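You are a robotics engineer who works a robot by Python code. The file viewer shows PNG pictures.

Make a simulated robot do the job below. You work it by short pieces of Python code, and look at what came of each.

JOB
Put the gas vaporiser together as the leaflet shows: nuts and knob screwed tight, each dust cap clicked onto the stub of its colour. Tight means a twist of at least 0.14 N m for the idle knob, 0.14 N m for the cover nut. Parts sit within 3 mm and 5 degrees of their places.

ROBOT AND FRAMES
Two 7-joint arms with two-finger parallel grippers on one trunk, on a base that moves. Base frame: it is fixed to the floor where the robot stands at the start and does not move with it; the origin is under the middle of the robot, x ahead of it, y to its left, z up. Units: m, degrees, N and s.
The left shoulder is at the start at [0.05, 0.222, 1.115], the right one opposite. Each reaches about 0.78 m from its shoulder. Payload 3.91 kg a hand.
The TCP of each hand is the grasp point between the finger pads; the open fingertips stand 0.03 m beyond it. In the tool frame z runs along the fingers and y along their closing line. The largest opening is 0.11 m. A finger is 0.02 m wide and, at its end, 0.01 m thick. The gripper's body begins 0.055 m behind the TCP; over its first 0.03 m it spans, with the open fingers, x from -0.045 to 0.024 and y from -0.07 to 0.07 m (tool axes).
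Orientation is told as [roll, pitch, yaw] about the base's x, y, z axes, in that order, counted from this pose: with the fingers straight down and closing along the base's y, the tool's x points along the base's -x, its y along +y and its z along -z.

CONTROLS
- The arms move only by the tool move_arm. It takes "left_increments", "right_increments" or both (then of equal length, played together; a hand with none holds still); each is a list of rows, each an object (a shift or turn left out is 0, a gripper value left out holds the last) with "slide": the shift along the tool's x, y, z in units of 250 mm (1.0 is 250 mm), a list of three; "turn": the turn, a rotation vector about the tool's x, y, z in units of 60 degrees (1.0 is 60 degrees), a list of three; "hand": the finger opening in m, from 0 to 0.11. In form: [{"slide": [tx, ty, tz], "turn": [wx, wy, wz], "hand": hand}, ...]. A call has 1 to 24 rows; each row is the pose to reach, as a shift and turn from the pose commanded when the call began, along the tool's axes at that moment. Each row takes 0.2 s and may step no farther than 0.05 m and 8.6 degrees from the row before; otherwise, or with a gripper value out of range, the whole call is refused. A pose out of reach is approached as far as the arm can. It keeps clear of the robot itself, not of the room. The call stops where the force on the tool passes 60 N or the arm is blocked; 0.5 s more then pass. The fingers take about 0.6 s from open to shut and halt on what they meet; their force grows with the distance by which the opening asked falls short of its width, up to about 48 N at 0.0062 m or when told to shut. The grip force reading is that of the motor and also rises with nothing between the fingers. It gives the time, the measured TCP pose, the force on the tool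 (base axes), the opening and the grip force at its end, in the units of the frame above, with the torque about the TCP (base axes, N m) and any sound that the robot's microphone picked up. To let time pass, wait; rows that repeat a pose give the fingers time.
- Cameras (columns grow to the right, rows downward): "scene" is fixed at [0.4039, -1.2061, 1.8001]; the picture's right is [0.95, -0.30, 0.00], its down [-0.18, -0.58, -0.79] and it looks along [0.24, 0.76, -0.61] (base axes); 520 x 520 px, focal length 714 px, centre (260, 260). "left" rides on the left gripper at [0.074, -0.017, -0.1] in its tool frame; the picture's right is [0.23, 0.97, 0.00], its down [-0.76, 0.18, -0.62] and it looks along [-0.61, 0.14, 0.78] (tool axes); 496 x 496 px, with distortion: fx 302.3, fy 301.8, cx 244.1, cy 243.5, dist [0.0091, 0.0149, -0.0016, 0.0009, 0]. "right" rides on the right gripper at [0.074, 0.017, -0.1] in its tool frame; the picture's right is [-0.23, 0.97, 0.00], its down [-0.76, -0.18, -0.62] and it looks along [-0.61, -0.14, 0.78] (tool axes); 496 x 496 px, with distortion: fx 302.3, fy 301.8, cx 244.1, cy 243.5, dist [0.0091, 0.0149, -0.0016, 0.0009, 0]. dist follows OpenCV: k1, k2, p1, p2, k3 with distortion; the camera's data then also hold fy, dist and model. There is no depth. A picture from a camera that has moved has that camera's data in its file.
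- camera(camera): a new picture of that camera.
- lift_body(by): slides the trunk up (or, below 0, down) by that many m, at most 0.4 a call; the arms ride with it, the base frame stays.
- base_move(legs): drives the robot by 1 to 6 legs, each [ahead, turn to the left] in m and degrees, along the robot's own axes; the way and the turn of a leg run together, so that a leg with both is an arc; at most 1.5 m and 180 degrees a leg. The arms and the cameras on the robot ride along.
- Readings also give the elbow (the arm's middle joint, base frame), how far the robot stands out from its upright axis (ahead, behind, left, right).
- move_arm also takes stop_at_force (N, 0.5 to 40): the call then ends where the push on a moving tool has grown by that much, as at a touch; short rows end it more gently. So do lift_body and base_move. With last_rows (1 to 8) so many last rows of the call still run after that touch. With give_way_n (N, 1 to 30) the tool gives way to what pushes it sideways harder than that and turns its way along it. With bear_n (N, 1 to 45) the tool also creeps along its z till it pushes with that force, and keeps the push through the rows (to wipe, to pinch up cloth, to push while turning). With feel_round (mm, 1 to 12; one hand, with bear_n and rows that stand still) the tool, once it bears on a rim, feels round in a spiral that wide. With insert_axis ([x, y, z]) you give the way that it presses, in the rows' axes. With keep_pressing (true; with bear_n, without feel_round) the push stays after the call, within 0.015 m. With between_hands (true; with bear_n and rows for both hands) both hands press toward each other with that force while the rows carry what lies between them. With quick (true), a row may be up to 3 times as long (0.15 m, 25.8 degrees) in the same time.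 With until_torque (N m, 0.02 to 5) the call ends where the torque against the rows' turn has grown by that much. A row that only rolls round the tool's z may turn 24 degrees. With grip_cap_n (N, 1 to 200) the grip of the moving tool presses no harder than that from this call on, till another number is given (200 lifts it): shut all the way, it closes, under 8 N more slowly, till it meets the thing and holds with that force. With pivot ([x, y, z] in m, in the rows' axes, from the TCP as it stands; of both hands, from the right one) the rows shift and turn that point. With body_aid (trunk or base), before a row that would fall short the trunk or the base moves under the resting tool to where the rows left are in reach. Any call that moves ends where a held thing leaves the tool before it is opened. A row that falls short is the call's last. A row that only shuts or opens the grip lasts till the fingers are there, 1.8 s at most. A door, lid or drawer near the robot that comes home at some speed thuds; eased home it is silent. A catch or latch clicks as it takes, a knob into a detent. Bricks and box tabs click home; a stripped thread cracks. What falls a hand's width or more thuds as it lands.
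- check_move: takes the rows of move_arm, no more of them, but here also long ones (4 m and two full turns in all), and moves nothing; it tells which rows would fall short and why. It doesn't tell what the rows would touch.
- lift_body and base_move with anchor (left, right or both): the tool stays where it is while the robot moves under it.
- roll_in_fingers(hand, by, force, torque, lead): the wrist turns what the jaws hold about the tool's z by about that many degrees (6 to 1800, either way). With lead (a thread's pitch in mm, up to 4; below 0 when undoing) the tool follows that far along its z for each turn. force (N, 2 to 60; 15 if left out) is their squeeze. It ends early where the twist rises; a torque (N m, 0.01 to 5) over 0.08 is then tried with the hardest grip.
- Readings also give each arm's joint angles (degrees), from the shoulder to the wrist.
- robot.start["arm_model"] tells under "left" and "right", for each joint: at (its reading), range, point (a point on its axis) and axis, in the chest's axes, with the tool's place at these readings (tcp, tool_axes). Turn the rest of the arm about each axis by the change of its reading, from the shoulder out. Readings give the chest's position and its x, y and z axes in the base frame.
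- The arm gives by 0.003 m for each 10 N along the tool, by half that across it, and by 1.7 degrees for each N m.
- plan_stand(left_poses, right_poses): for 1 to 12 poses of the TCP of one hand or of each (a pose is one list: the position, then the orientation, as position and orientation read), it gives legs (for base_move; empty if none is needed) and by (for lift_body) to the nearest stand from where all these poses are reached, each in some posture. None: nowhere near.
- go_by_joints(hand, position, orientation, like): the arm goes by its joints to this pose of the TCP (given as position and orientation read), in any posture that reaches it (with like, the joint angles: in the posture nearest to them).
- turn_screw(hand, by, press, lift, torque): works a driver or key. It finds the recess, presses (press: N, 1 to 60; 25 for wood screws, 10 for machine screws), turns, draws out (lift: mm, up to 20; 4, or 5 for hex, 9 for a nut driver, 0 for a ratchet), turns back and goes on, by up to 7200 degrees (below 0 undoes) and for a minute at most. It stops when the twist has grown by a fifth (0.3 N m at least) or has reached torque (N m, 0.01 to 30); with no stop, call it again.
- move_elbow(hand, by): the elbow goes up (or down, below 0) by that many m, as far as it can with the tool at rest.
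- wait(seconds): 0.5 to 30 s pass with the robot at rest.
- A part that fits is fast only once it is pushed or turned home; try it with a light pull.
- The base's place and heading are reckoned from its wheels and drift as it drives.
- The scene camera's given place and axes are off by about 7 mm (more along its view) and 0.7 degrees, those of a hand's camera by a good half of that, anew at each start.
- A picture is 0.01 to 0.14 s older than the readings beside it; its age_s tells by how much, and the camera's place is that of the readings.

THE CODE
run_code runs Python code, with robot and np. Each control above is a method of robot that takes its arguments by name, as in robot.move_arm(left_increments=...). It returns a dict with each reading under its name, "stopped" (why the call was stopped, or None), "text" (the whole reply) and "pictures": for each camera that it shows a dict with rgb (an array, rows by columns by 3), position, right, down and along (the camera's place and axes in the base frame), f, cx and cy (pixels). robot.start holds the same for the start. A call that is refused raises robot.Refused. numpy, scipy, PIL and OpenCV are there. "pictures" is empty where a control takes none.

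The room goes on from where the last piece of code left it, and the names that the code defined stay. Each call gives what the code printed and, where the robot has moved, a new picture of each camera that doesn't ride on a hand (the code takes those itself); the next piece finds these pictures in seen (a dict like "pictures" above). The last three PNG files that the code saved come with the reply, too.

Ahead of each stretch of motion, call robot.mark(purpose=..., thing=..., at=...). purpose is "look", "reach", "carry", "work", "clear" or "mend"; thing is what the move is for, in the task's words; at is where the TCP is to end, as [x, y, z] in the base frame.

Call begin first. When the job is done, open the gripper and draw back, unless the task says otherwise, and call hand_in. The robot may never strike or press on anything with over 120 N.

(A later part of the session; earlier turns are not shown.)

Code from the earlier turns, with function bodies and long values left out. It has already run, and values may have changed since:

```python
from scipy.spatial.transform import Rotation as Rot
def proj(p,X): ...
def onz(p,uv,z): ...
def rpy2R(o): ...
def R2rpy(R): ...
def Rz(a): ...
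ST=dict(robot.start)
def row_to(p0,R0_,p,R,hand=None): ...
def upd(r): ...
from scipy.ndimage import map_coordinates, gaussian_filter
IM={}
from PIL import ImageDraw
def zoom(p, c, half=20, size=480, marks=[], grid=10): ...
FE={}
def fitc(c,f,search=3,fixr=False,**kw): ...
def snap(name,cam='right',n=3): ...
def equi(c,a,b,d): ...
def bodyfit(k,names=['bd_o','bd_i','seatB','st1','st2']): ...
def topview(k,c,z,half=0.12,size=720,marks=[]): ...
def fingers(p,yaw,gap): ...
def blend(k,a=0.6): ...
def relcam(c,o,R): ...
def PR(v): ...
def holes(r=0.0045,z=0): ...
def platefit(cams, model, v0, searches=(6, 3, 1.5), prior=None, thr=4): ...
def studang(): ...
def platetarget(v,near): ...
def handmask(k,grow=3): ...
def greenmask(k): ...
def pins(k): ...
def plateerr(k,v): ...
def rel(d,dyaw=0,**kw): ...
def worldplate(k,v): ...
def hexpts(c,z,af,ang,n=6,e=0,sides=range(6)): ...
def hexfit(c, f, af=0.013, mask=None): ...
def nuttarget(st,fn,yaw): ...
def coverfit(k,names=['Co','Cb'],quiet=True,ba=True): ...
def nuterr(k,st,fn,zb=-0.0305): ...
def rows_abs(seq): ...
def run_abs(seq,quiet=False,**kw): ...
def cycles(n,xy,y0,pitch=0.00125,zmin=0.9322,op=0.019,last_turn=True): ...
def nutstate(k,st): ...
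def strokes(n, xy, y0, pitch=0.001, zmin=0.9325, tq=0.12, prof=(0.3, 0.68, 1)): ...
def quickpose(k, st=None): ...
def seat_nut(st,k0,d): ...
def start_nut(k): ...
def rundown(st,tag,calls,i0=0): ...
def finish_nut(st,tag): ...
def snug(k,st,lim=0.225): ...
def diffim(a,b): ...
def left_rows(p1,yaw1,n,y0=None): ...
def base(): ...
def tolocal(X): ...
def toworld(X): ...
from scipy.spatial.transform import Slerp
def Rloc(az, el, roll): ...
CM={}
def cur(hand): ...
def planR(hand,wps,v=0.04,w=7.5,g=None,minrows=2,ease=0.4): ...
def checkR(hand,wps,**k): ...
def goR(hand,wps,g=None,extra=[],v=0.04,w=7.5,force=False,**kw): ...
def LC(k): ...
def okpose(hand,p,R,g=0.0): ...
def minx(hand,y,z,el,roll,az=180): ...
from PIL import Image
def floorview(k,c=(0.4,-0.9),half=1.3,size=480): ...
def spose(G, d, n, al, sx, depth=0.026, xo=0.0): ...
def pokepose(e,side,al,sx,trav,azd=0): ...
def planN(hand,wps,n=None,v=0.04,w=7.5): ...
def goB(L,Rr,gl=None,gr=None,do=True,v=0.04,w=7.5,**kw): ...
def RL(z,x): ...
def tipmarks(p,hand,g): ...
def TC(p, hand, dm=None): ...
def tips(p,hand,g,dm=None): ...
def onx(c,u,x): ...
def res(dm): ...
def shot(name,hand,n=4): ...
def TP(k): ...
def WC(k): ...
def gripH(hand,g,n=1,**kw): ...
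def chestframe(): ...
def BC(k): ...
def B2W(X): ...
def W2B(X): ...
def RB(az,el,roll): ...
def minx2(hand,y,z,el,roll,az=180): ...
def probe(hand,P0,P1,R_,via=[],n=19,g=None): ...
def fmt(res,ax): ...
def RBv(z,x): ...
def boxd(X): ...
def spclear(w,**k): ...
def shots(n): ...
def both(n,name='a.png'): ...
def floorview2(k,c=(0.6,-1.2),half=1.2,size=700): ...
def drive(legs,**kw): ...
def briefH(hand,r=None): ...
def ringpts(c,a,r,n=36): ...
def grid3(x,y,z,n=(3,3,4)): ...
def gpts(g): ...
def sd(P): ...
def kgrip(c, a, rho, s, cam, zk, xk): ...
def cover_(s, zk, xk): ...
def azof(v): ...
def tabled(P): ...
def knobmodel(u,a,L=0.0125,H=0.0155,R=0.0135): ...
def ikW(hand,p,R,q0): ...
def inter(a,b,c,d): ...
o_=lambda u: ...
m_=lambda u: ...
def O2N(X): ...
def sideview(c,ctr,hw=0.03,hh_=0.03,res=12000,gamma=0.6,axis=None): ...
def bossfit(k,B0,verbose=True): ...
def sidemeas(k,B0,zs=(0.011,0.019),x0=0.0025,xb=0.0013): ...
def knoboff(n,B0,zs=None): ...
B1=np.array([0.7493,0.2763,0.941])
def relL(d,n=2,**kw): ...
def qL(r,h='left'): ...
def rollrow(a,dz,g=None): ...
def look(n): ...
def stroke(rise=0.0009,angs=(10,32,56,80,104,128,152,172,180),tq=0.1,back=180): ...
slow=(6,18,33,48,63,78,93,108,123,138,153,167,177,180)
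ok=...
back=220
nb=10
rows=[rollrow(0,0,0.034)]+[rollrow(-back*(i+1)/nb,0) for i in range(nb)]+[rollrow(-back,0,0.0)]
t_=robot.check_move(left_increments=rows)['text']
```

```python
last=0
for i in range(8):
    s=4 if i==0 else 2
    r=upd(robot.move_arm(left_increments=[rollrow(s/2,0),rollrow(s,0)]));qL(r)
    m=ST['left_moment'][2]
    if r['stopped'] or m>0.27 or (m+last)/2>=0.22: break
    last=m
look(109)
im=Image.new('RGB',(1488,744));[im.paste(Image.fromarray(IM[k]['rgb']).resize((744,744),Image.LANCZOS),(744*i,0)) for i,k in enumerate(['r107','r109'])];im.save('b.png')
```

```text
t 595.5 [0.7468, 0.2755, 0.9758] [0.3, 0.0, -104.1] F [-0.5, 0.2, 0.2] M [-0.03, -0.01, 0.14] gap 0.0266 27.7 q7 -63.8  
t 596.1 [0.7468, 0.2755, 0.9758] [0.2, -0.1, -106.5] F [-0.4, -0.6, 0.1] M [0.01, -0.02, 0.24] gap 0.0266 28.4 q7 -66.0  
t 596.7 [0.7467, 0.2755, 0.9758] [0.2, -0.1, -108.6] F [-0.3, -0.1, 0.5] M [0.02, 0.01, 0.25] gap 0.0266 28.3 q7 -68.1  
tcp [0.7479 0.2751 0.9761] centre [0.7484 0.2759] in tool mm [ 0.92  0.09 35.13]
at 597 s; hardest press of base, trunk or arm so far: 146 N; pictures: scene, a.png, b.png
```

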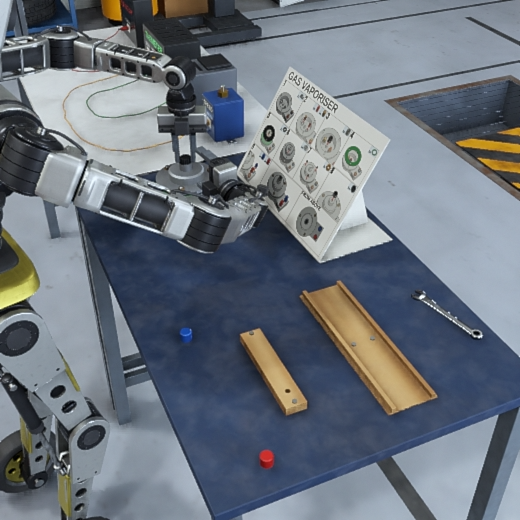

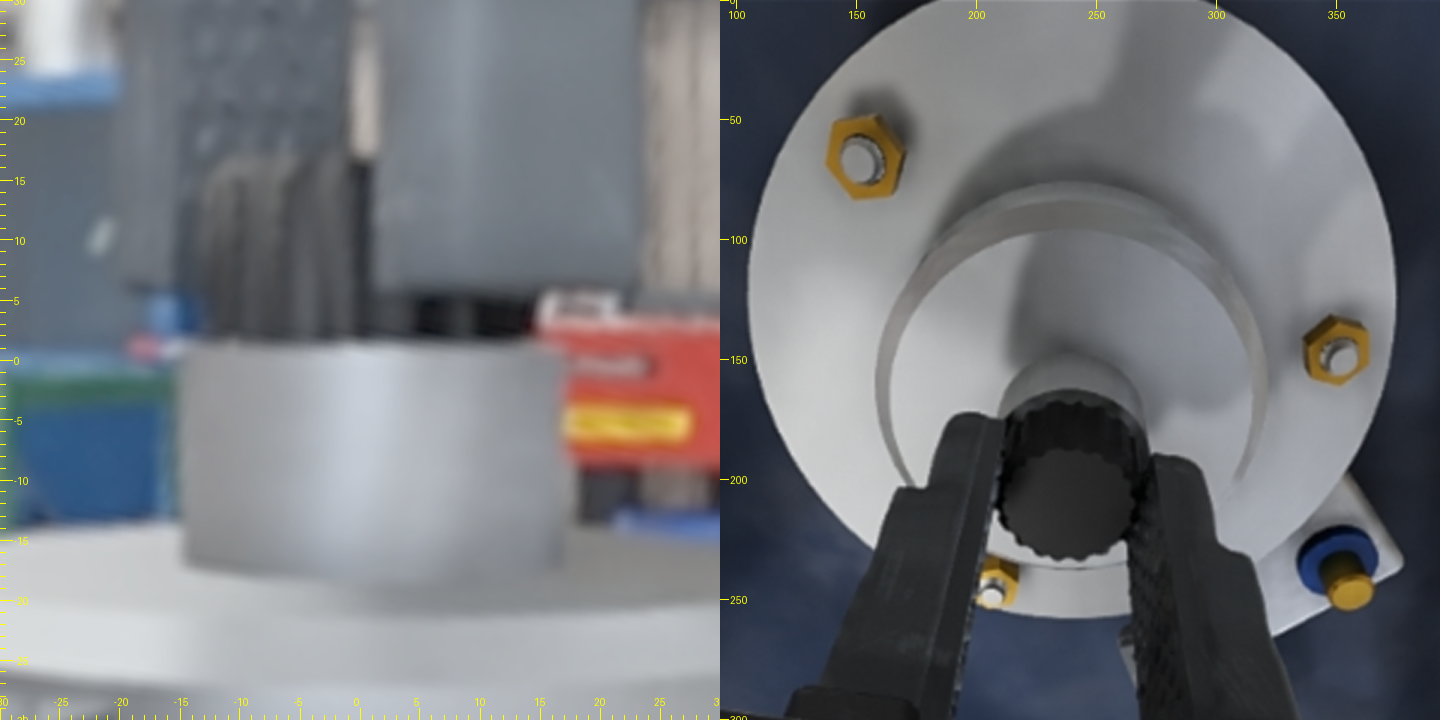

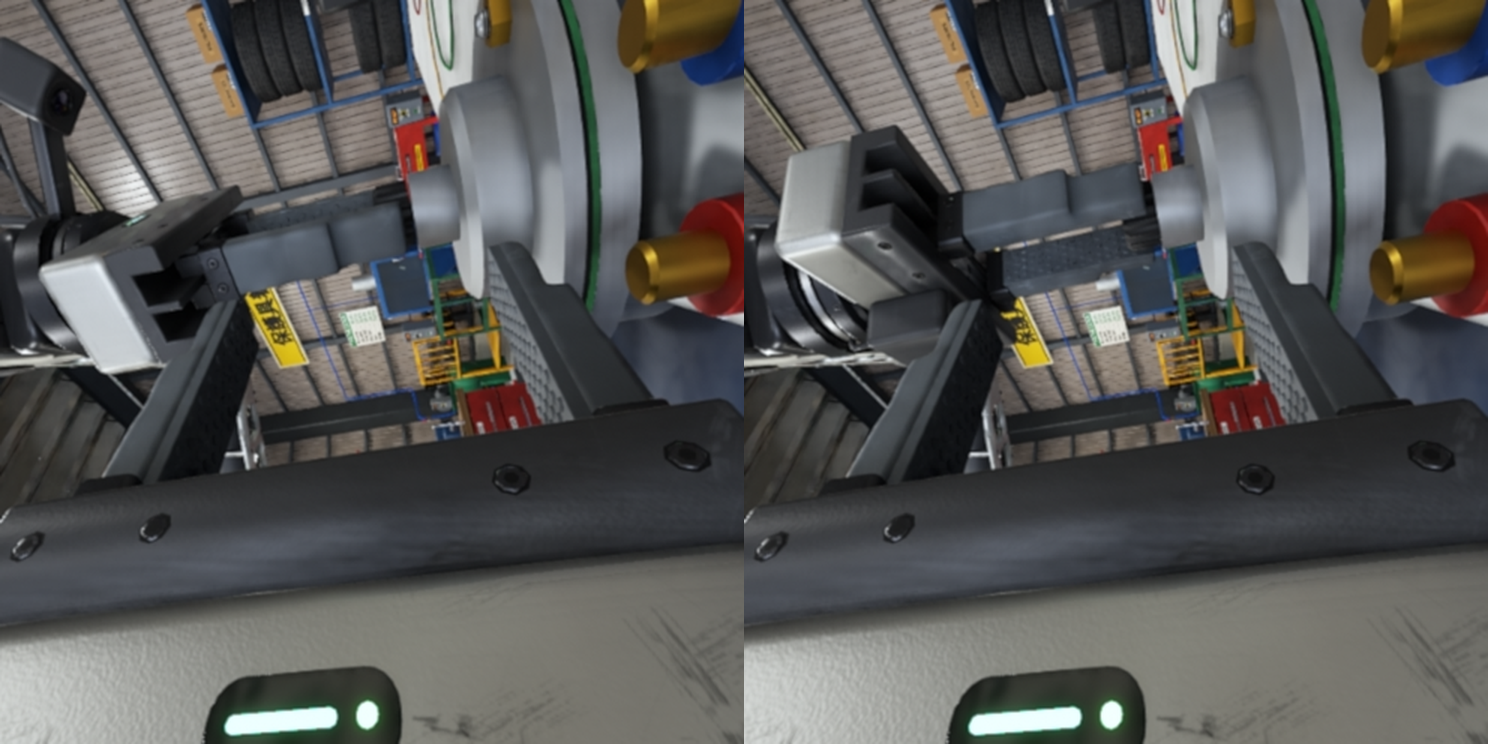

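```python
def nutfit(k,g):
    c=WC(k);img=c['rgb'].astype(float);Y=gaussian_filter((img[...,0]+img[...,1])/2-img[...,2],0.4)
    from scipy.optimize import minimize
    def sc(v):
        f=np.r_[v[0]/1e3,v[1]/1e3,0,0];Ua,Ub=[proj(c,hexpts(f,0.9075,0.0131,v[2]*10,n=4,e=e)) for e in(-0.0004,0.0004)]
        return -(map_coordinates(Y,Ua[:,::-1].T,order=1)-map_coordinates(Y,Ub[:,::-1].T,order=1)).mean()
    b=min((sc([g[0]*1e3+dx,g[1]*1e3+dy,a/10]),g[0]*1e3+dx,g[1]*1e3+dy,a/10) for dx in np.arange(-2,2.1,.5) for dy in np.arange(-2,2.1,.5) for a in range(0,60,5))
    v=minimize(sc,b[1:],method='Nelder-Mead',options=dict(initial_simplex=np.array(b[1:])+np.r_[np.zeros((1,3)),0.3*np.eye(3)])).x;return v[:2]/1e3,v[2]*10%60
CB=np.array([0.7485,0.2759,0.941]);ims=[]
for k,u in [('l99',(178,44)),('l99',(346,150)),('l105',(304,55)),('l109',(154,66)),('l109',(351,147))]:
    g=onz(WC(k),np.array(u,float),0.9075);xy_,a=nutfit(k,g);cc=bossfit(k,B1,False)['flange'][0][:2];sa=azof(xy_-cc)
    print(k,'stud angle %.1f'%sa,'turned %.1f'%((sa-88.3+1.4)%120),'flat %.1f'%a,'flat rel. to studs %.1f (was 42.7..44.7)'%((a-sa)%60))
    ims.append(topview(WC(k),xy_,0.9075,half=0.014,size=290,marks=[hexpts(np.r_[xy_,0,0],0.9075,0.0131,a,n=1)] and [] if False else []))
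im=Image.new('RGB',(1450,1010));[im.paste(a,(290*i,720)) for i,a in enumerate(ims)]
im.paste(topview(WC('l99'),(0.79,0.22),0.877,half=0.12,size=720),(0,0));im.paste(topview(WC('l54'),(0.737,0.225),0.877,half=0.12,size=720),(720,0));im.save('a.png')
print({k:np.round(v,4) for k,v in FE.items() if 'stub' in k or 'col' in k.lower() or 'cap' in k.lower()})
```

```text
l99 stud angle -116.9 turned 36.2 flat 39.3 flat rel. to studs 36.3 (was 42.7..44.7)
l99 stud angle 125.2 turned 38.3 flat 30.2 flat rel. to studs 25.0 (was 42.7..44.7)
l105 stud angle 3.5 turned 36.6 flat 9.1 flat rel. to studs 5.5 (was 42.7..44.7)
l109 stud angle 124.6 turned 37.7 flat 30.3 flat rel. to studs 25.7 (was 42.7..44.7)
l109 stud angle 3.6 turned 36.7 flat 9.5 flat rel. to studs 5.9 (was 42.7..44.7)
{'colR': array([0.6866, 0.1539, 0.8795, 0.013 ]), 'colB': array([0.7326, 0.1529, 0.8783, 0.0126]), 'stubR': array([0.6861, 0.1531, 0.8964, 0.007 ]), 'stubB': array([0.7321, 0.1518, 0.896 , 0.0064])}
at 597 s; hardest press of base, trunk or arm so far: 146 N; pictures: a.png
```

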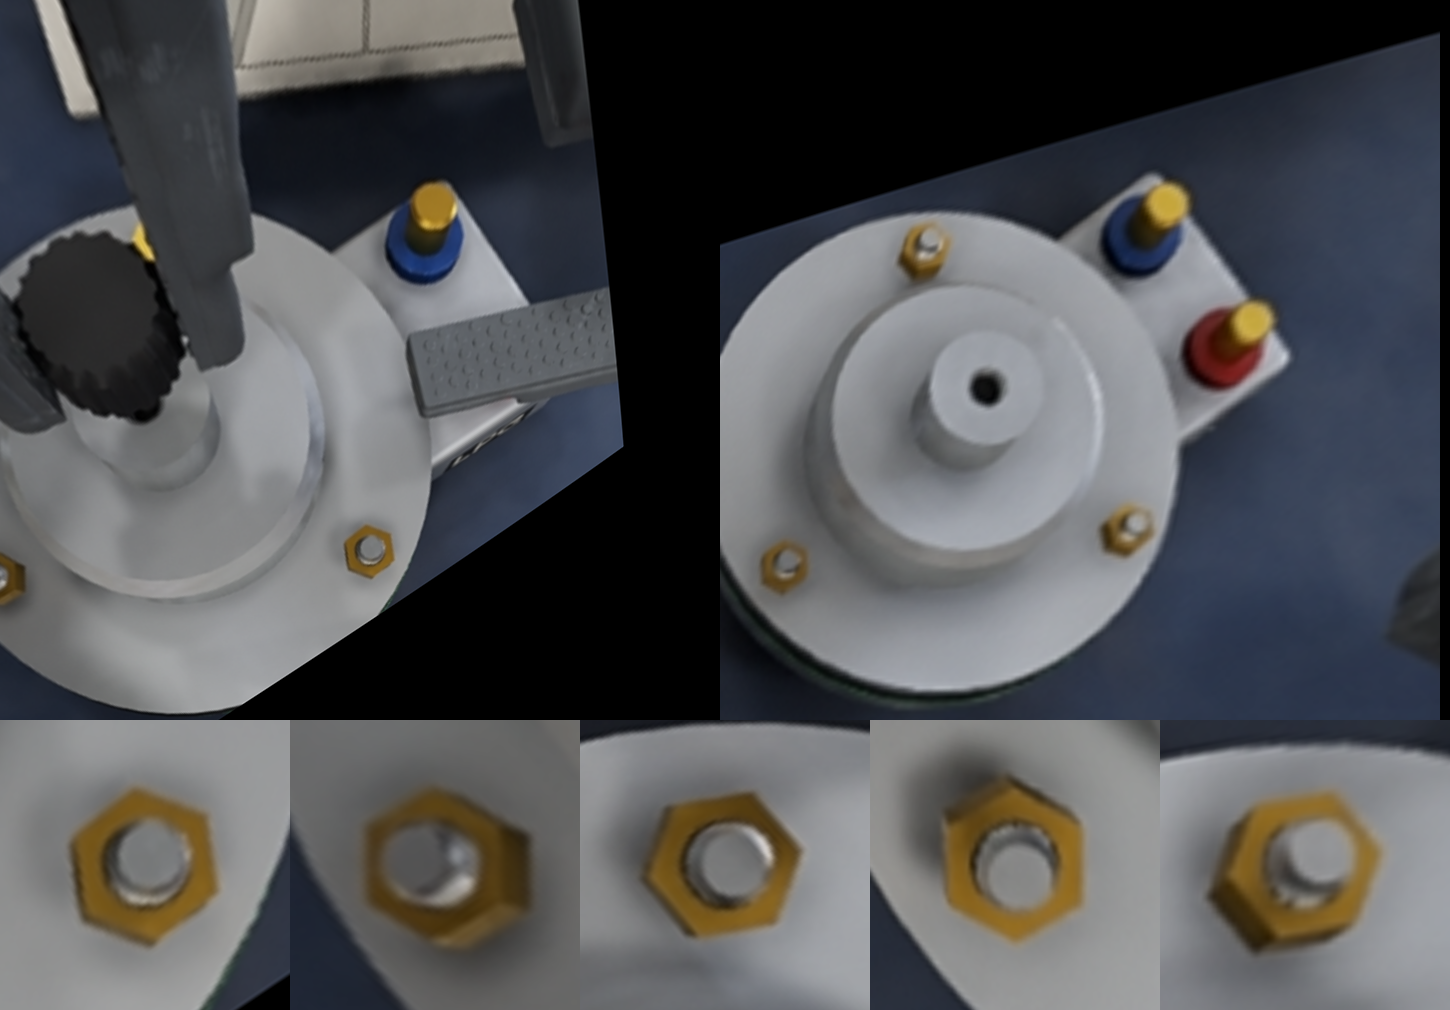

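```python
ims=[]
for k,cc,sa0 in [('r48',(0.7125,0.260),88.3),('r49',(0.7125,0.260),88.3),('r51',(0.6952,0.2807),126),('r52',(0.6952,0.2807),126)]:
    cc=np.array(cc)
    for j in range(3):
        a=np.radians(sa0+120*j);g=np.r_[cc+0.0612*np.array([np.cos(a),np.sin(a)]),0.9075];u=proj(WC(k),g)
        if not(15<u[0]<480 and 15<u[1]<280) or handmask(k,0)[int(u[1]),int(u[0])]: continue
        xy_,fa=nutfit(k,g);print(k,'stud',j,'flat %.1f rel %.1f'%(fa,(fa-sa0)%60));im_=topview(WC(k),xy_,0.9075,half=0.014,size=290);ImageDraw.Draw(im_).text((3,3),'%s st%d'%(k,j),fill=(255,255,0));ims.append(im_)
im=Image.new('RGB',(1450,580));[im.paste(a,(290*(i%5),290*(i//5))) for i,a in enumerate(ims[:10])];im.save('a.png')
a=sideview(WC('r109'),np.array([0.7485,0.2759,0.90]),hw=0.095,hh_=0.035,res=7800)[0];a.save('b.png')
```

```text
r48 stud 1 flat 12.0 rel 43.7
r48 stud 2 flat 14.8 rel 46.5
r49 stud 1 flat 12.5 rel 44.2
r49 stud 2 flat 13.2 rel 44.9
r51 stud 0 flat 33.2 rel 27.2
r51 stud 1 flat 40.9 rel 34.9
at 597 s; hardest press of base, trunk or arm so far: 146 N; pictures: a.png, b.png
```

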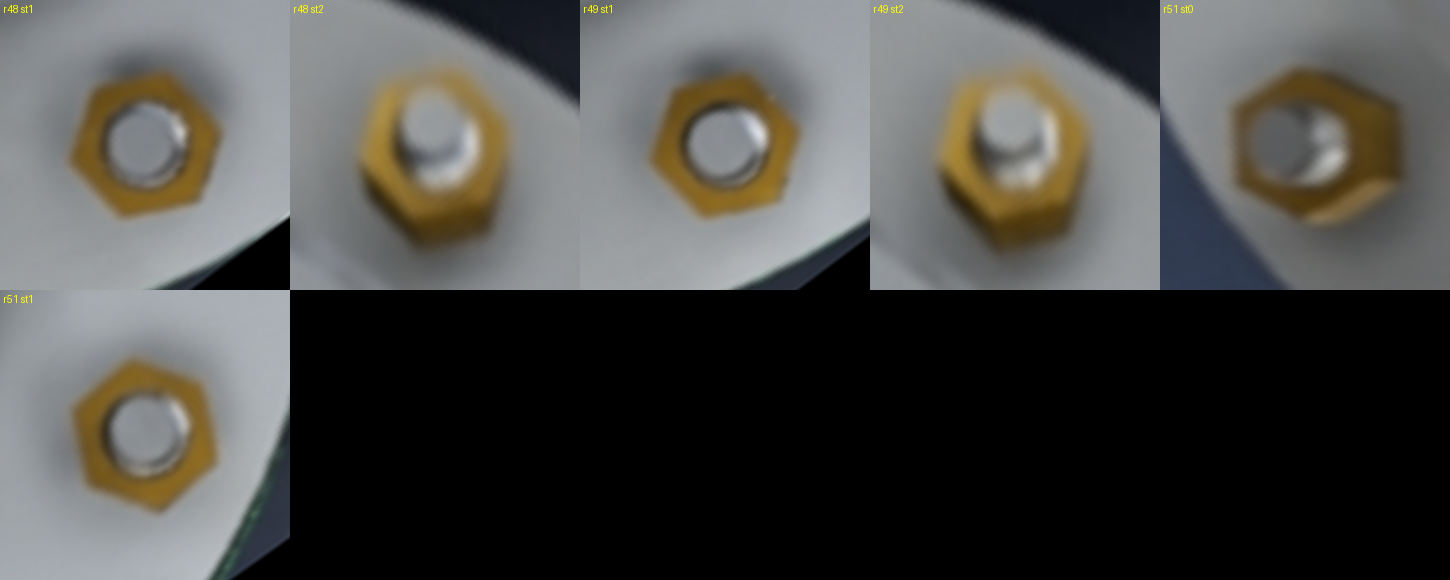

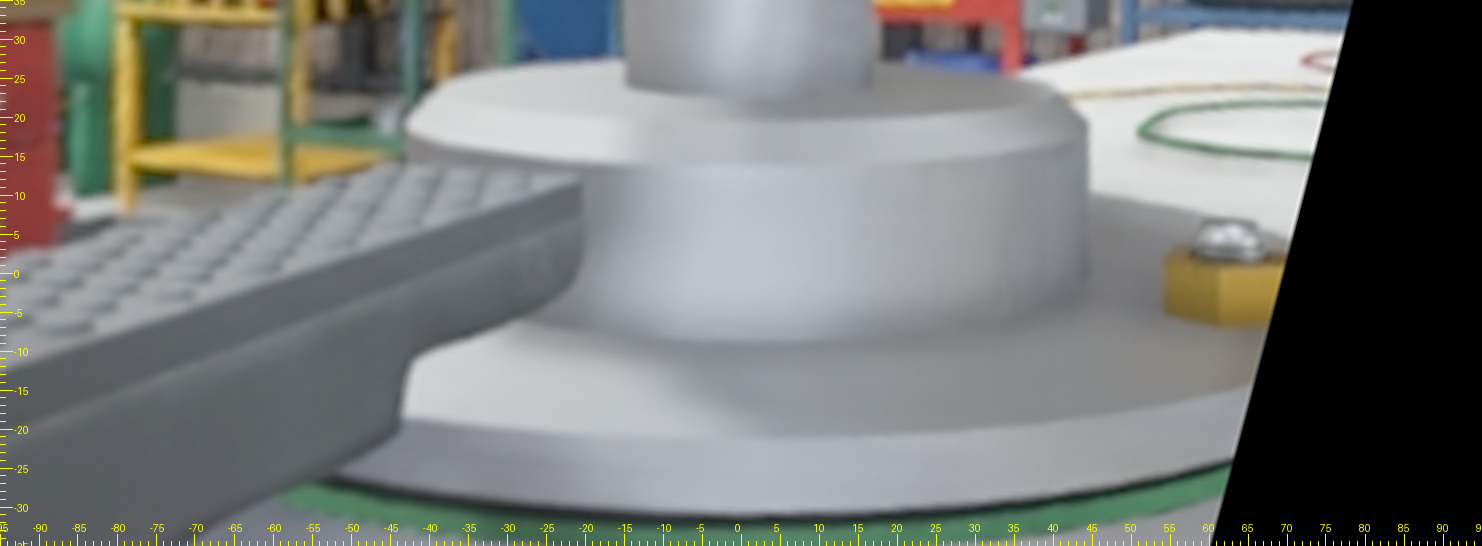

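```python
CM.clear()
robot.mark(purpose='clear',thing='idle knob',at=[0.66,0.52,1.10])
r=gripH('left',0.05)
p0,R0_=cur('left')
r=goR('left',[(p0+[-0.003,0.005,0.045],R0_),(np.array([0.66,0.52,1.10]),rpy2R([0,0,-75]))])
aB=-55.8;GB=np.r_[CB[:2]+0.105*np.array([np.cos(np.radians(aB)),np.sin(np.radians(aB))]),0.891];RGB_=rpy2R([0,0,aB])
p0,R0_=cur('right');Rm=Slerp([0,1],Rot.from_matrix([R0_,RGB_]))
w=[(p0+[0,-0.01,0.025],Rm(0.2).as_matrix()),(GB+[-0.01,-0.005,0.085],Rm(0.8).as_matrix()),(GB+[0,0,0.04],RGB_)]
def vapd(P,c=CB,ab=aB):
    r_=np.linalg.norm(P[:,:2]-c[:2],axis=1);z=P[:,2];cyl_=lambda rr,R,h:np.hypot(np.maximum(rr-R,0),np.maximum(z-h,0))
    D=[cyl_(r_,0.076,0.902),cyl_(r_,0.043,0.926),cyl_(r_,0.016,0.958),np.maximum(z-0.85,0)]
    for s_ in(1,-1): D.append(cyl_(np.linalg.norm(P[:,:2]-(c+Rz(ab)@[0.107,s_*0.023,0])[:2],axis=1),0.012,0.90))
    for j in range(3): D.append(cyl_(np.linalg.norm(P[:,:2]-(c+Rz(ab+180+120*j)@[0.0612,0,0])[:2],axis=1),0.0076,0.912))
    return np.min(D)
def leafd(P): return (0.884+(0.348-P[:,1])*0.148+(P[:,2]-0.85)*0.3-P[:,0]).min()
F,B=gpts(0.10);FB=np.r_[F,B*[1,-1,1]];ps=planR('right',w);a=np.array([vapd(p+FB@R.T) for p,R in ps]);b=np.array([leafd(p+FB@R.T) for p,R in ps]);print(a,b,vapd(GB+FB@RGB_.T),leafd(GB+FB@RGB_.T))
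robot.mark(purpose='mend',thing='vaporiser body, back to its place',at=list(map(float,GB)))
if r and not r['stopped'] and a.min()>0.008 and b.min()>0.02: r=goR('right',w,g=0.10)
shots(110);both(110)
```

```text
t 597.2 left body [0.5045 0.0719 0.9758] pos [0.7468, 0.2755, 0.9758] [0.2, -0.1, -108.7] F [0.7, -0.7, -0.1] gap 0.0505 0.0 q [81.8, 19.3, -89.7, 76.6, 83.0, -85.6, -68.3] chest [0.2854, 0.0591, 1.2296]
   None ['left_mean force: [0.49, 0.11, -0.05]', 'right_mean force: [-0.26, -0.07, -0.08]', "left joints allow a turn about the tool's z of: [100.0, -240.0]", 'hardest press of base, trunk or arm so far: 146 N', 'stops so far: 2']
t 599.8 left body [0.4947 0.3287 1.1014] pos [0.6622, 0.5181, 1.1014] [0.0, -0.2, -75.3] F [-0.3, 0.0, 0.0] gap 0.0505 0.2 q [93.2, 54.5, -83.3, 84.3, 91.1, -99.4, -62.4] chest [0.2854, 0.059, 1.2298]
   None ["left joints allow a turn about the tool's z of: [110.0, -230.0]", 'hardest press of base, trunk or arm so far: 146 N', 'stops so far: 2']
[0.     0.0069 0.0141 0.0188 0.0205 0.0212 0.0211 0.0215 0.0221 0.0246 0.0251 0.0255 0.0269 0.0285 0.0304 0.032  0.0268 0.0184 0.0144 0.0151] [0.0438 0.0405 0.038  0.0367 0.0361 0.0368 0.0392 0.0432 0.0489 0.0562 0.065  0.0691 0.0707 0.0696 0.0679 0.0664 0.0633 0.0601 0.0572 0.055 ] 0.01100000000000001 0.04300983675578385
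at 600 s; hardest press of base, trunk or arm so far: 146 N; pictures: scene, a.png
```

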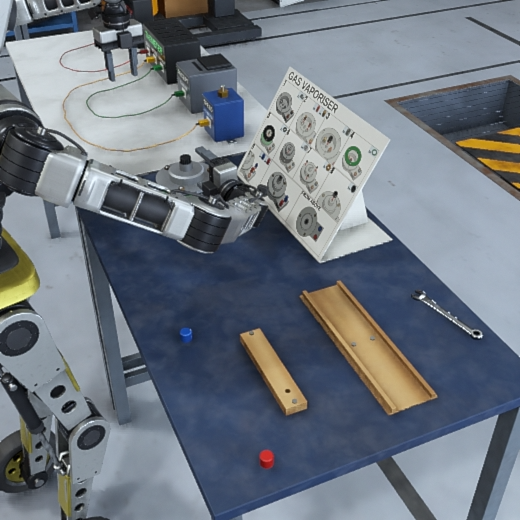

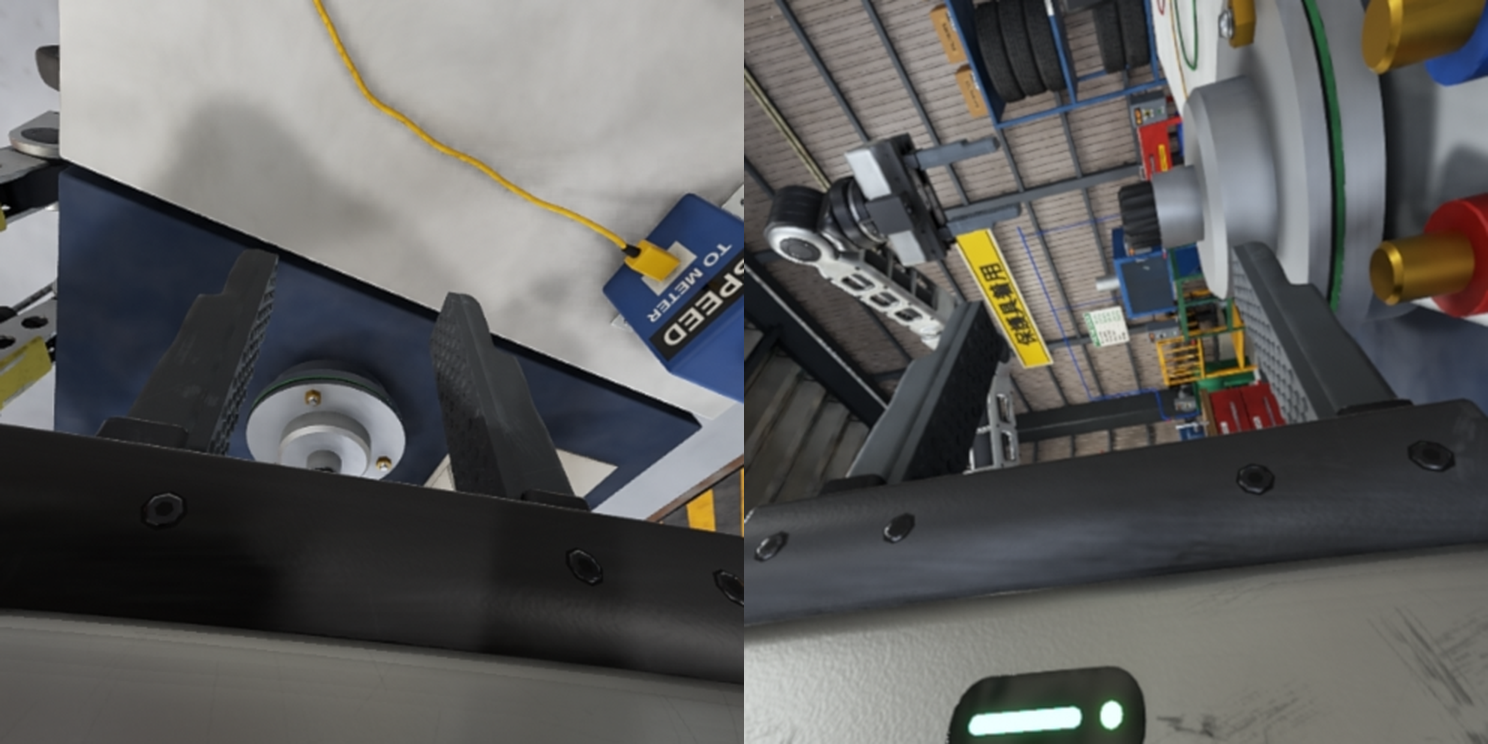

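```python
def goR(hand,wps,g=None,extra=[],v=0.04,w=7.5,force=False,g_from=0.0,pre=[],**kw):
    t=checkR(hand,wps,v=v,w=w)
    if 'every row' not in t and not force: print('NOT MOVED',t);return None
    ps=planR(hand,wps,v=v,w=w);n=len(ps);items=[(cur(hand),h) for h in pre]+[(q,g if i>=g_from*n else None) for i,q in enumerate(ps)]+[(ps[-1],h) for h in extra]
    nc=-(-len(items)//24);per=-(-len(items)//nc)
    for c in range(nc):
        part=items[c*per:(c+1)*per];p0,R0_=cur(hand)
        r=upd(robot.move_arm(**{hand+'_increments':[row_to(p0,R0_,*q,h) for q,h in part]},**kw));CM[hand]=part[-1][0]
        if r['stopped'] or 'out of reach' in r['text']: CM.pop(hand);break
    qL(r,hand);return r
w=[(p0+[0,-0.008,0.022],Rm(0.04).as_matrix()),(GB+[-0.01,-0.005,0.09],Rm(0.8).as_matrix()),(GB+[0,0,0.04],RGB_)]
ps=planR('right',w);a=[]
for i,(p,R) in enumerate(ps):
    F,B=gpts(0.10 if i>=0.3*len(ps) else 0.08);FB=np.r_[F,B*[1,-1,1]];a.append((vapd(p+FB@R.T),leafd(p+FB@R.T)))
a=np.array(a);print(a.T)
if a[:,0].min()>0.008 and a[:,1].min()>0.02: r=goR('right',w,g=0.10,g_from=0.3)
shots(111)
c=WC('r111');blk=np.array([CB+Rz(aB)@[x,y,0] for x,y in[(0.065,0.038),(0.127,0.038),(0.127,-0.038),(0.065,-0.038)]])
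im=Image.new('RGB',(1440,720));im.paste(topview(c,GB[:2],0.877,half=0.08,size=720,marks=[blk]),(0,0));im.paste(Image.fromarray(IM['r111']['rgb']).resize((720,720),Image.LANCZOS),(720,0));im.save('a.png')
```

```text
[[0.0202 0.0275 0.0266 0.026  0.0265 0.0273 0.0182 0.0189 0.0208 0.0236 0.0238 0.0257 0.0283 0.0312 0.0345 0.0373 0.0313 0.0205 0.0146 0.0151]
 [0.0477 0.0444 0.0385 0.0344 0.0324 0.0323 0.0344 0.0384 0.0445 0.0524 0.0621 0.0672 0.0699 0.0698 0.069  0.0681 0.0649 0.0609 0.0575 0.055 ]]
t 604.7 [0.8079, 0.1892, 0.9299] [0.1, 0.2, -56.0] F [0.1, 0.2, -0.3] M [-0.01, 0.01, 0.01] gap 0.0998 0.0 q7 -59.1
at 605 s; hardest press of base, trunk or arm so far: 146 N; pictures: scene, a.png
```

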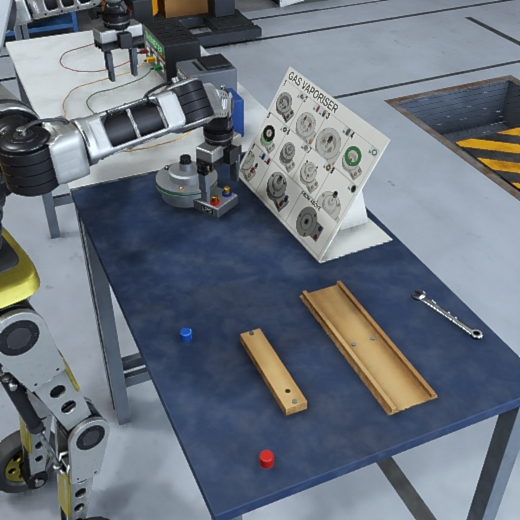

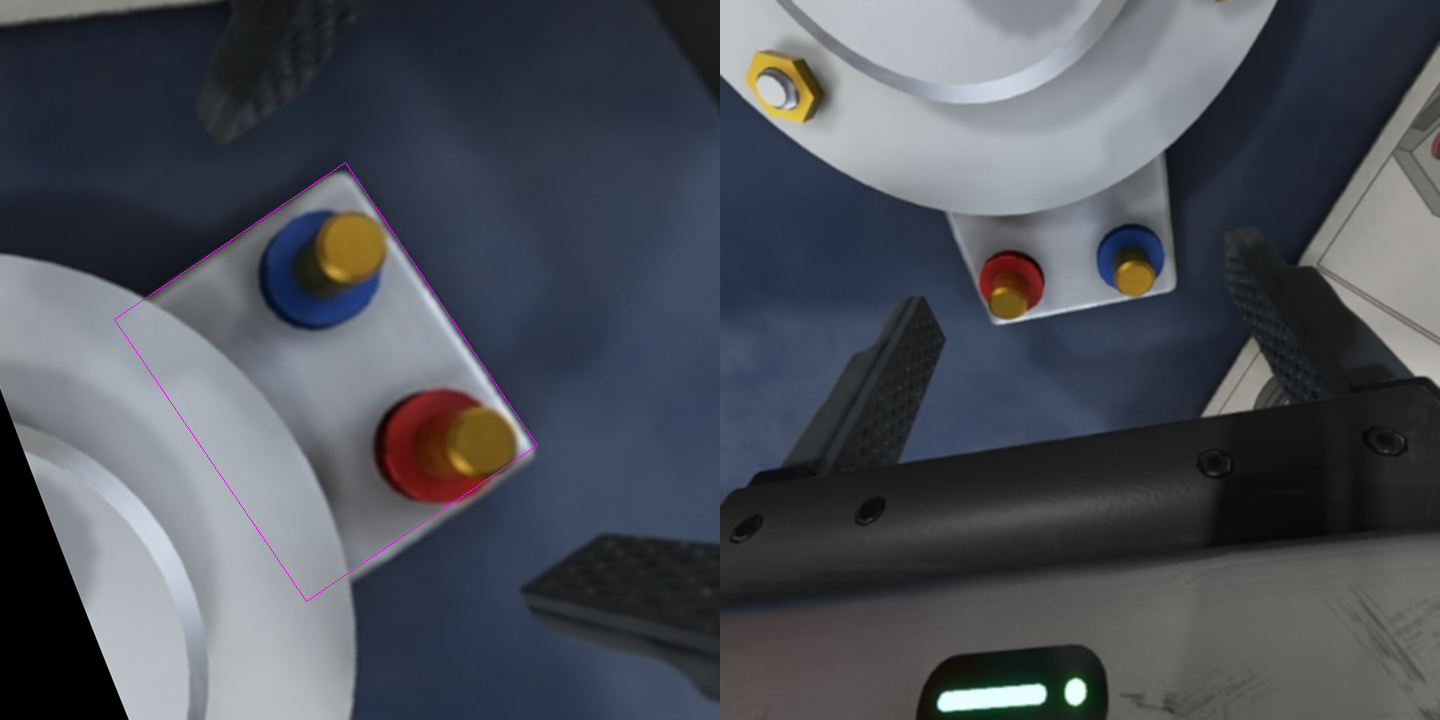

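```python
G1=GB+Rz(aB)@[0,-0.0014,0]+[0,0,-0.001];R1=rpy2R([0,0,aB-0.5])
r=goR('right',[(G1,R1)],g=0.09,v=0.02)
CT=np.array([0.7653,0.2548,0.941]);dA=-37.2
if r and not r['stopped'] and np.linalg.norm(ST['right_wrist_force'])<3:
    r=gripH('right',0.0,grip_cap_n=45)
    if 0.07<ST['right_finger_gap']<0.08:
        w=[(CB+(CT-CB)*a+Rz(dA*a)@(G1-CB),Rz(dA*a)@R1) for a in(0.25,0.5,0.75,1.0)]
        robot.mark(purpose='mend',thing='vaporiser body, back to its place',at=list(map(float,w[-1][0])))
        r=goR('right',w,v=0.008,w=4)
shots(112);snap('s112','scene',3)
im=Image.new('RGB',(1440,720));im.paste(Image.fromarray(IM['r112']['rgb']).resize((720,720),Image.LANCZOS),(0,0));im.paste(zoom(IM['s112'],(195,190),50,720),(720,0));im.save('a.png')
```

```text
t 606.0 [0.8065, 0.1884, 0.8894] [0.0, 0.1, -56.4] F [-0.1, -0.1, -0.2] M [0.04, 0.0, 0.01] gap 0.0898 0.1 q7 -59.8  
t 606.9 right body [ 0.5362 -0.0293  0.8892] pos [0.8063, 0.1883, 0.8892] [0.0, 0.1, -56.4] F [0.6, -0.2, -0.2] gap 0.0794 47.5 q [88.2, -0.3, -125.7, 51.8, -67.4, 61.4, -59.8] chest [0.285, 0.0594, 1.2322]
   None ['left_mean force: [-0.05, 0.15, -0.02]', 'right_mean force: [-0.04, 0.0, -0.48]', "right joints allow a turn about the tool's z of: [240.0, -110.0]", 'hardest press of base, trunk or arm so far: 146 N', 'stops so far: 2']
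t 609.4 [0.758, 0.1525, 0.8901] [0.1, 0.2, -91.8] F [-0.9, 3.9, -0.8] M [-0.12, -0.09, 0.83] gap 0.0795 47.9 q7 -9.7
at 609 s; hardest press of base, trunk or arm so far: 146 N; pictures: scene, a.png
```

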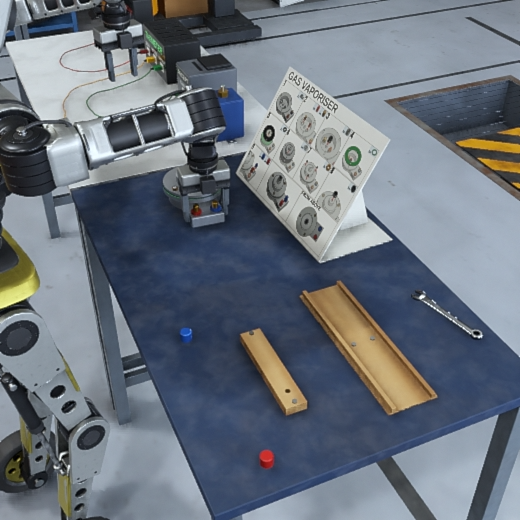

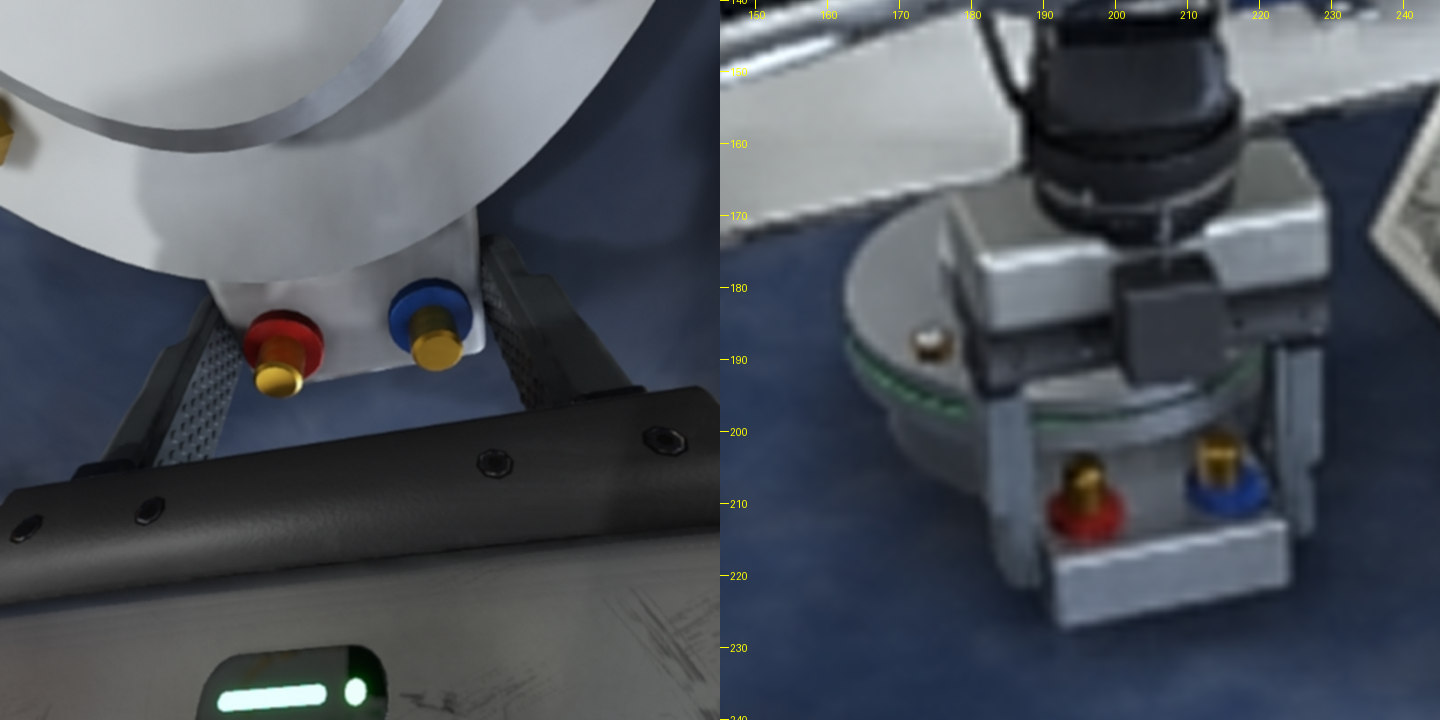

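```python
t,Rt=TP('r112');c=WC('r112');m=handmask('r112',0)
f,U,e=fitc(c,[0.7605,0.2575,0.901,0.0754],search=12,fixr=True,mask=m);CN=np.r_[f[:2],0.941];print(f,len(U),e)
sR=onz(c,np.array([192.,262.]),0.8965);sB=onz(c,np.array([301.,241.]),0.8965);aN=azof((sR+sB)/2-CN);print(sR,sB,aN,azof(sB-sR)-90)
def stud(j): return CN+Rz(aN+180+120*j)@[0.0612,0,0]
def nutpose(p,yaw,z,off):
    R_=rpy2R([0,0,yaw]);return np.r_[(np.array(p)+R_[:,0]*off)[:2],z],R_
sa=aN+180+240-360;y2=sa+35.7;print(sa,y2)
pH_,RH_=nutpose(stud(2),y2,0.958,-0.004)
CM.pop('right',None);p0,R0_=cur('right')
w=[(p0+[0,0,0.05],R0_),(np.r_[(p0[:2]+pH_[:2])/2+[0.01,-0.005],0.972],rpy2R([0,0,-45])),(pH_,RH_)]
ps=planR('right',w);a=[]
for i,(p,R) in enumerate(ps):
    F,B=gpts(0.10 if i<0.25*len(ps)+4 else 0.02);FB=np.r_[F,B*[1,-1,1]];a.append((vapd(p+FB@R.T,CN,aN),leafd(p+FB@R.T)))
a=np.array(a);print(a.T)
robot.mark(purpose='mend',thing='cover nut, turned by the jolt',at=list(map(float,np.r_[stud(2)[:2],0.9325])))
if a[:,0].min()>0.0025: r=goR('right',w,g=0.02,g_from=0.25,pre=[0.10])
shots(113);snap('s113','scene',3)
im=Image.new('RGB',(1440,720));im.paste(Image.fromarray(IM['r113']['rgb']).resize((720,720),Image.LANCZOS),(0,0));im.paste(zoom(IM['s113'],(195,190),50,360),(720,0));im.paste(zoom(IM['s1'],(195,190),50,360),(720,360));im.save('a.png')
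```

```text
[0.7618 0.2563 0.901  0.0754] 12 0.2527684220843789
[0.7357 0.1496 0.8965] [0.7813 0.1491 0.8965] -91.74153284177702 -90.70427440569073
-31.74153284177703 3.958467158222973
[[0.0145 0.0161 0.0233 0.028  0.0331 0.0311 0.0301 0.0303 0.0274 0.0243 0.0213 0.018  0.0144 0.01   0.0059 0.0037]
 [0.0992 0.1086 0.1105 0.1072 0.1007 0.0938 0.0876 0.0822 0.0777 0.075  0.0738 0.0738 0.0752 0.0779 0.0808 0.0825]]
t 613.5 [0.82, 0.2212, 0.9583] [0.0, 0.2, 2.5] F [-0.2, 0.8, -0.1] M [0.03, -0.02, 0.02] gap 0.0205 0.1 q7 -121.5
at 614 s; hardest press of base, trunk or arm so far: 146 N; pictures: scene, a.png
```

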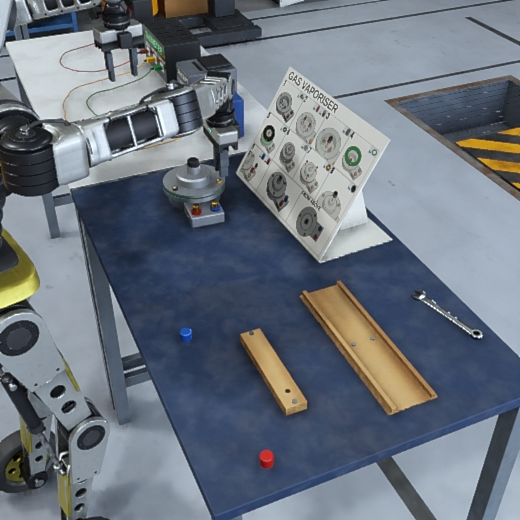

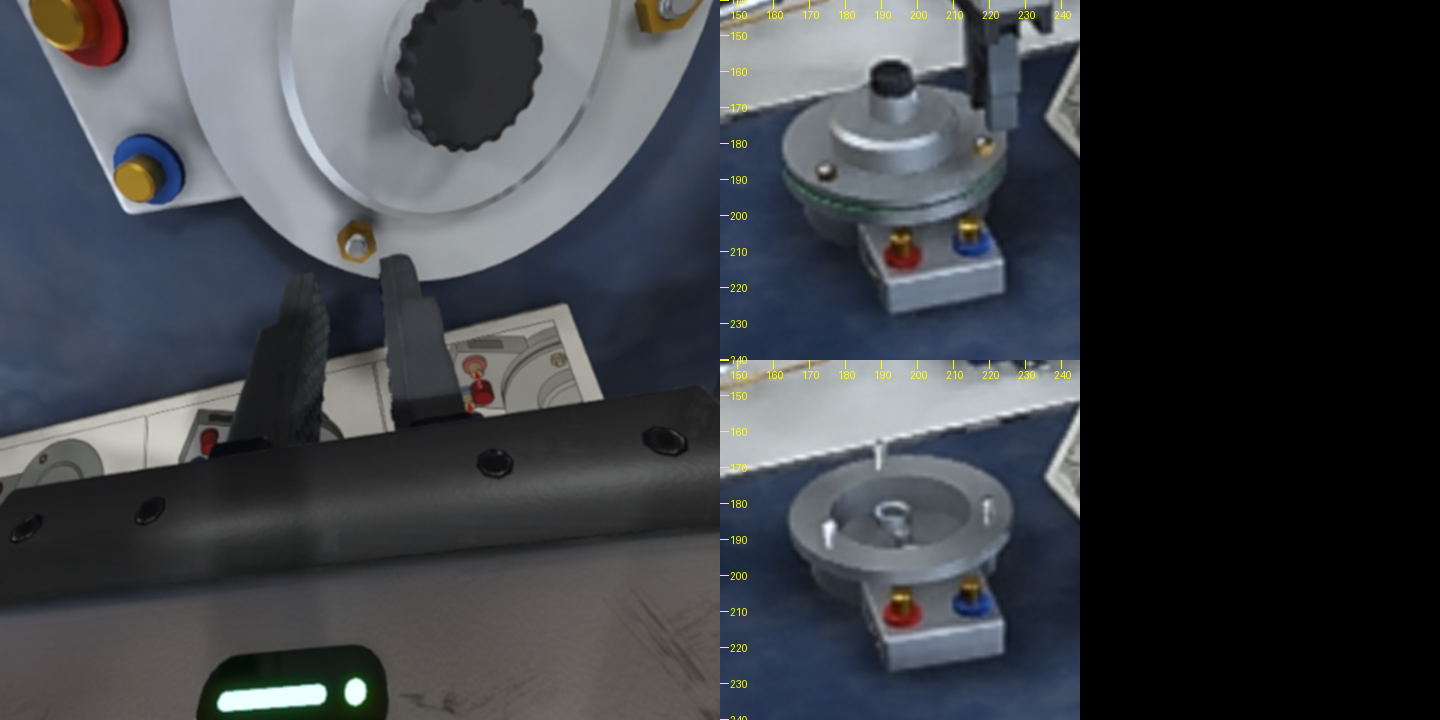

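```python
def nutview(k,j,z0=0.0):
    c=WC(k);t,Rt=TP(k);m=handmask(k,0)
    f,U,e=fitc(c,[CN[0],CN[1],0.901+z0,0.0754],search=6,mask=m)
    xy_,fa=nutfit(k,np.r_[f[:2],0]+(stud(j)-CN));N=np.r_[xy_,0.9075];yaw=R2rpy(Rt)[2]
    dy=(fa-90-yaw+30)%60-30;sa_=azof(xy_-f[:2])
    print(k,'tcp',t,'flange',f,len(U),'nut',xy_,'in tool mm',(Rt.T@(N-t)*1000).round(1),'flat %.1f rel %.1f yaw err %.1f stud angle %.1f'%(fa,(fa-sa_)%60,dy,sa_))
    return N,dy,zoom(IM[k],proj(c,N),45,720,marks=[proj(c,hexpts(N,0.9075,0.0131,fa)),U])
N,dy,a=nutview('r113',2);a.save('a.png')
t,Rt=TP('r113');F,B=gpts(0.0185)
for off in(-0.003,-0.004,-0.005):
    p,R_=nutpose(N,R2rpy(Rt)[2]+dy,0.9325,off);P=p+F@R_.T;P=P[P[:,2]<0.924];print(off,np.linalg.norm(P[:,:2]-CN[:2],axis=1).min()-0.0425)
```

```text
r113 tcp [0.8208 0.2205 0.9573] flange [0.7615 0.2554 0.901  0.0753] 23 nut [0.8132 0.2231] in tool mm [ 7.3  2.9 49.8] flat 34.5 rel 6.5 yaw err 2.0 stud angle -32.0
-0.003 0.00033414699905163353
-0.004 0.0013076992852001368
-0.005 0.0022824171320474235
at 614 s; hardest press of base, trunk or arm so far: 146 N; pictures: a.png
```

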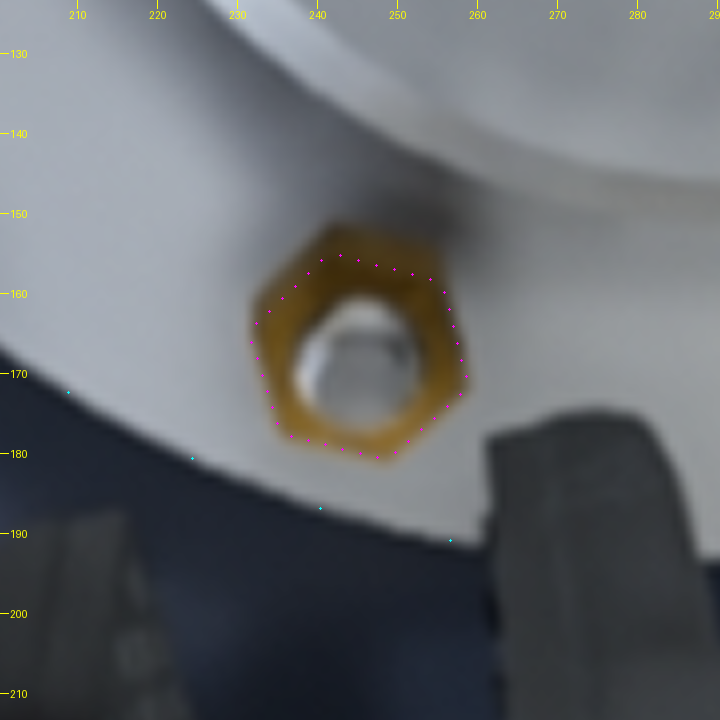

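```python
def tonut(k,N,dy,z,off,gain=0.8,**kw):
    t,Rt=TP(k);p,R_=nutpose(N,R2rpy(Rt)[2]+dy,z,off);p0,R0_=cur('right');d=p-t;lag=p0-t
    tgt=p+lag*np.array([gain,gain,0.5]) if np.linalg.norm(lag)<0.006 else p
    return goR('right',[(tgt+[0,0,(p0[2]-tgt[2])*0.4],Rz(dy)@R0_),(tgt,Rz(dy)@R0_)],**kw)
r=tonut('r113',N,dy,0.944,-0.005,gain=0.5,v=0.008)
shot('r114','right');N,dy,a=nutview('r114',2)
t,Rt=TP('r114');e=Rt.T@(N-t)-[0.005,0,0]
if np.linalg.norm(e[:2])<0.0025:
    r=tonut('r114',N,dy,0.9328,-0.005,gain=0.8,v=0.004,stop_at_force=3)
    shot('r115','right');N,dy,a=nutview('r115',2)
a.save('a.png')
```

```text
t 614.7 [0.8188, 0.2206, 0.9432] [0.0, 0.1, 4.2] F [-0.5, -0.3, 0.6] M [0.03, 0.0, -0.03] gap 0.0205 0.1 q7 -123.5  
r114 tcp [0.8193 0.2208 0.9432] flange [0.7615 0.2552 0.901  0.075 ] 22 nut [0.8129 0.223 ] in tool mm [ 6.1  2.6 35.7] flat 33.3 rel 5.4 yaw err -0.8 stud angle -32.1
at 615 s; hardest press of base, trunk or arm so far: 146 N; pictures: scene, a.png
```

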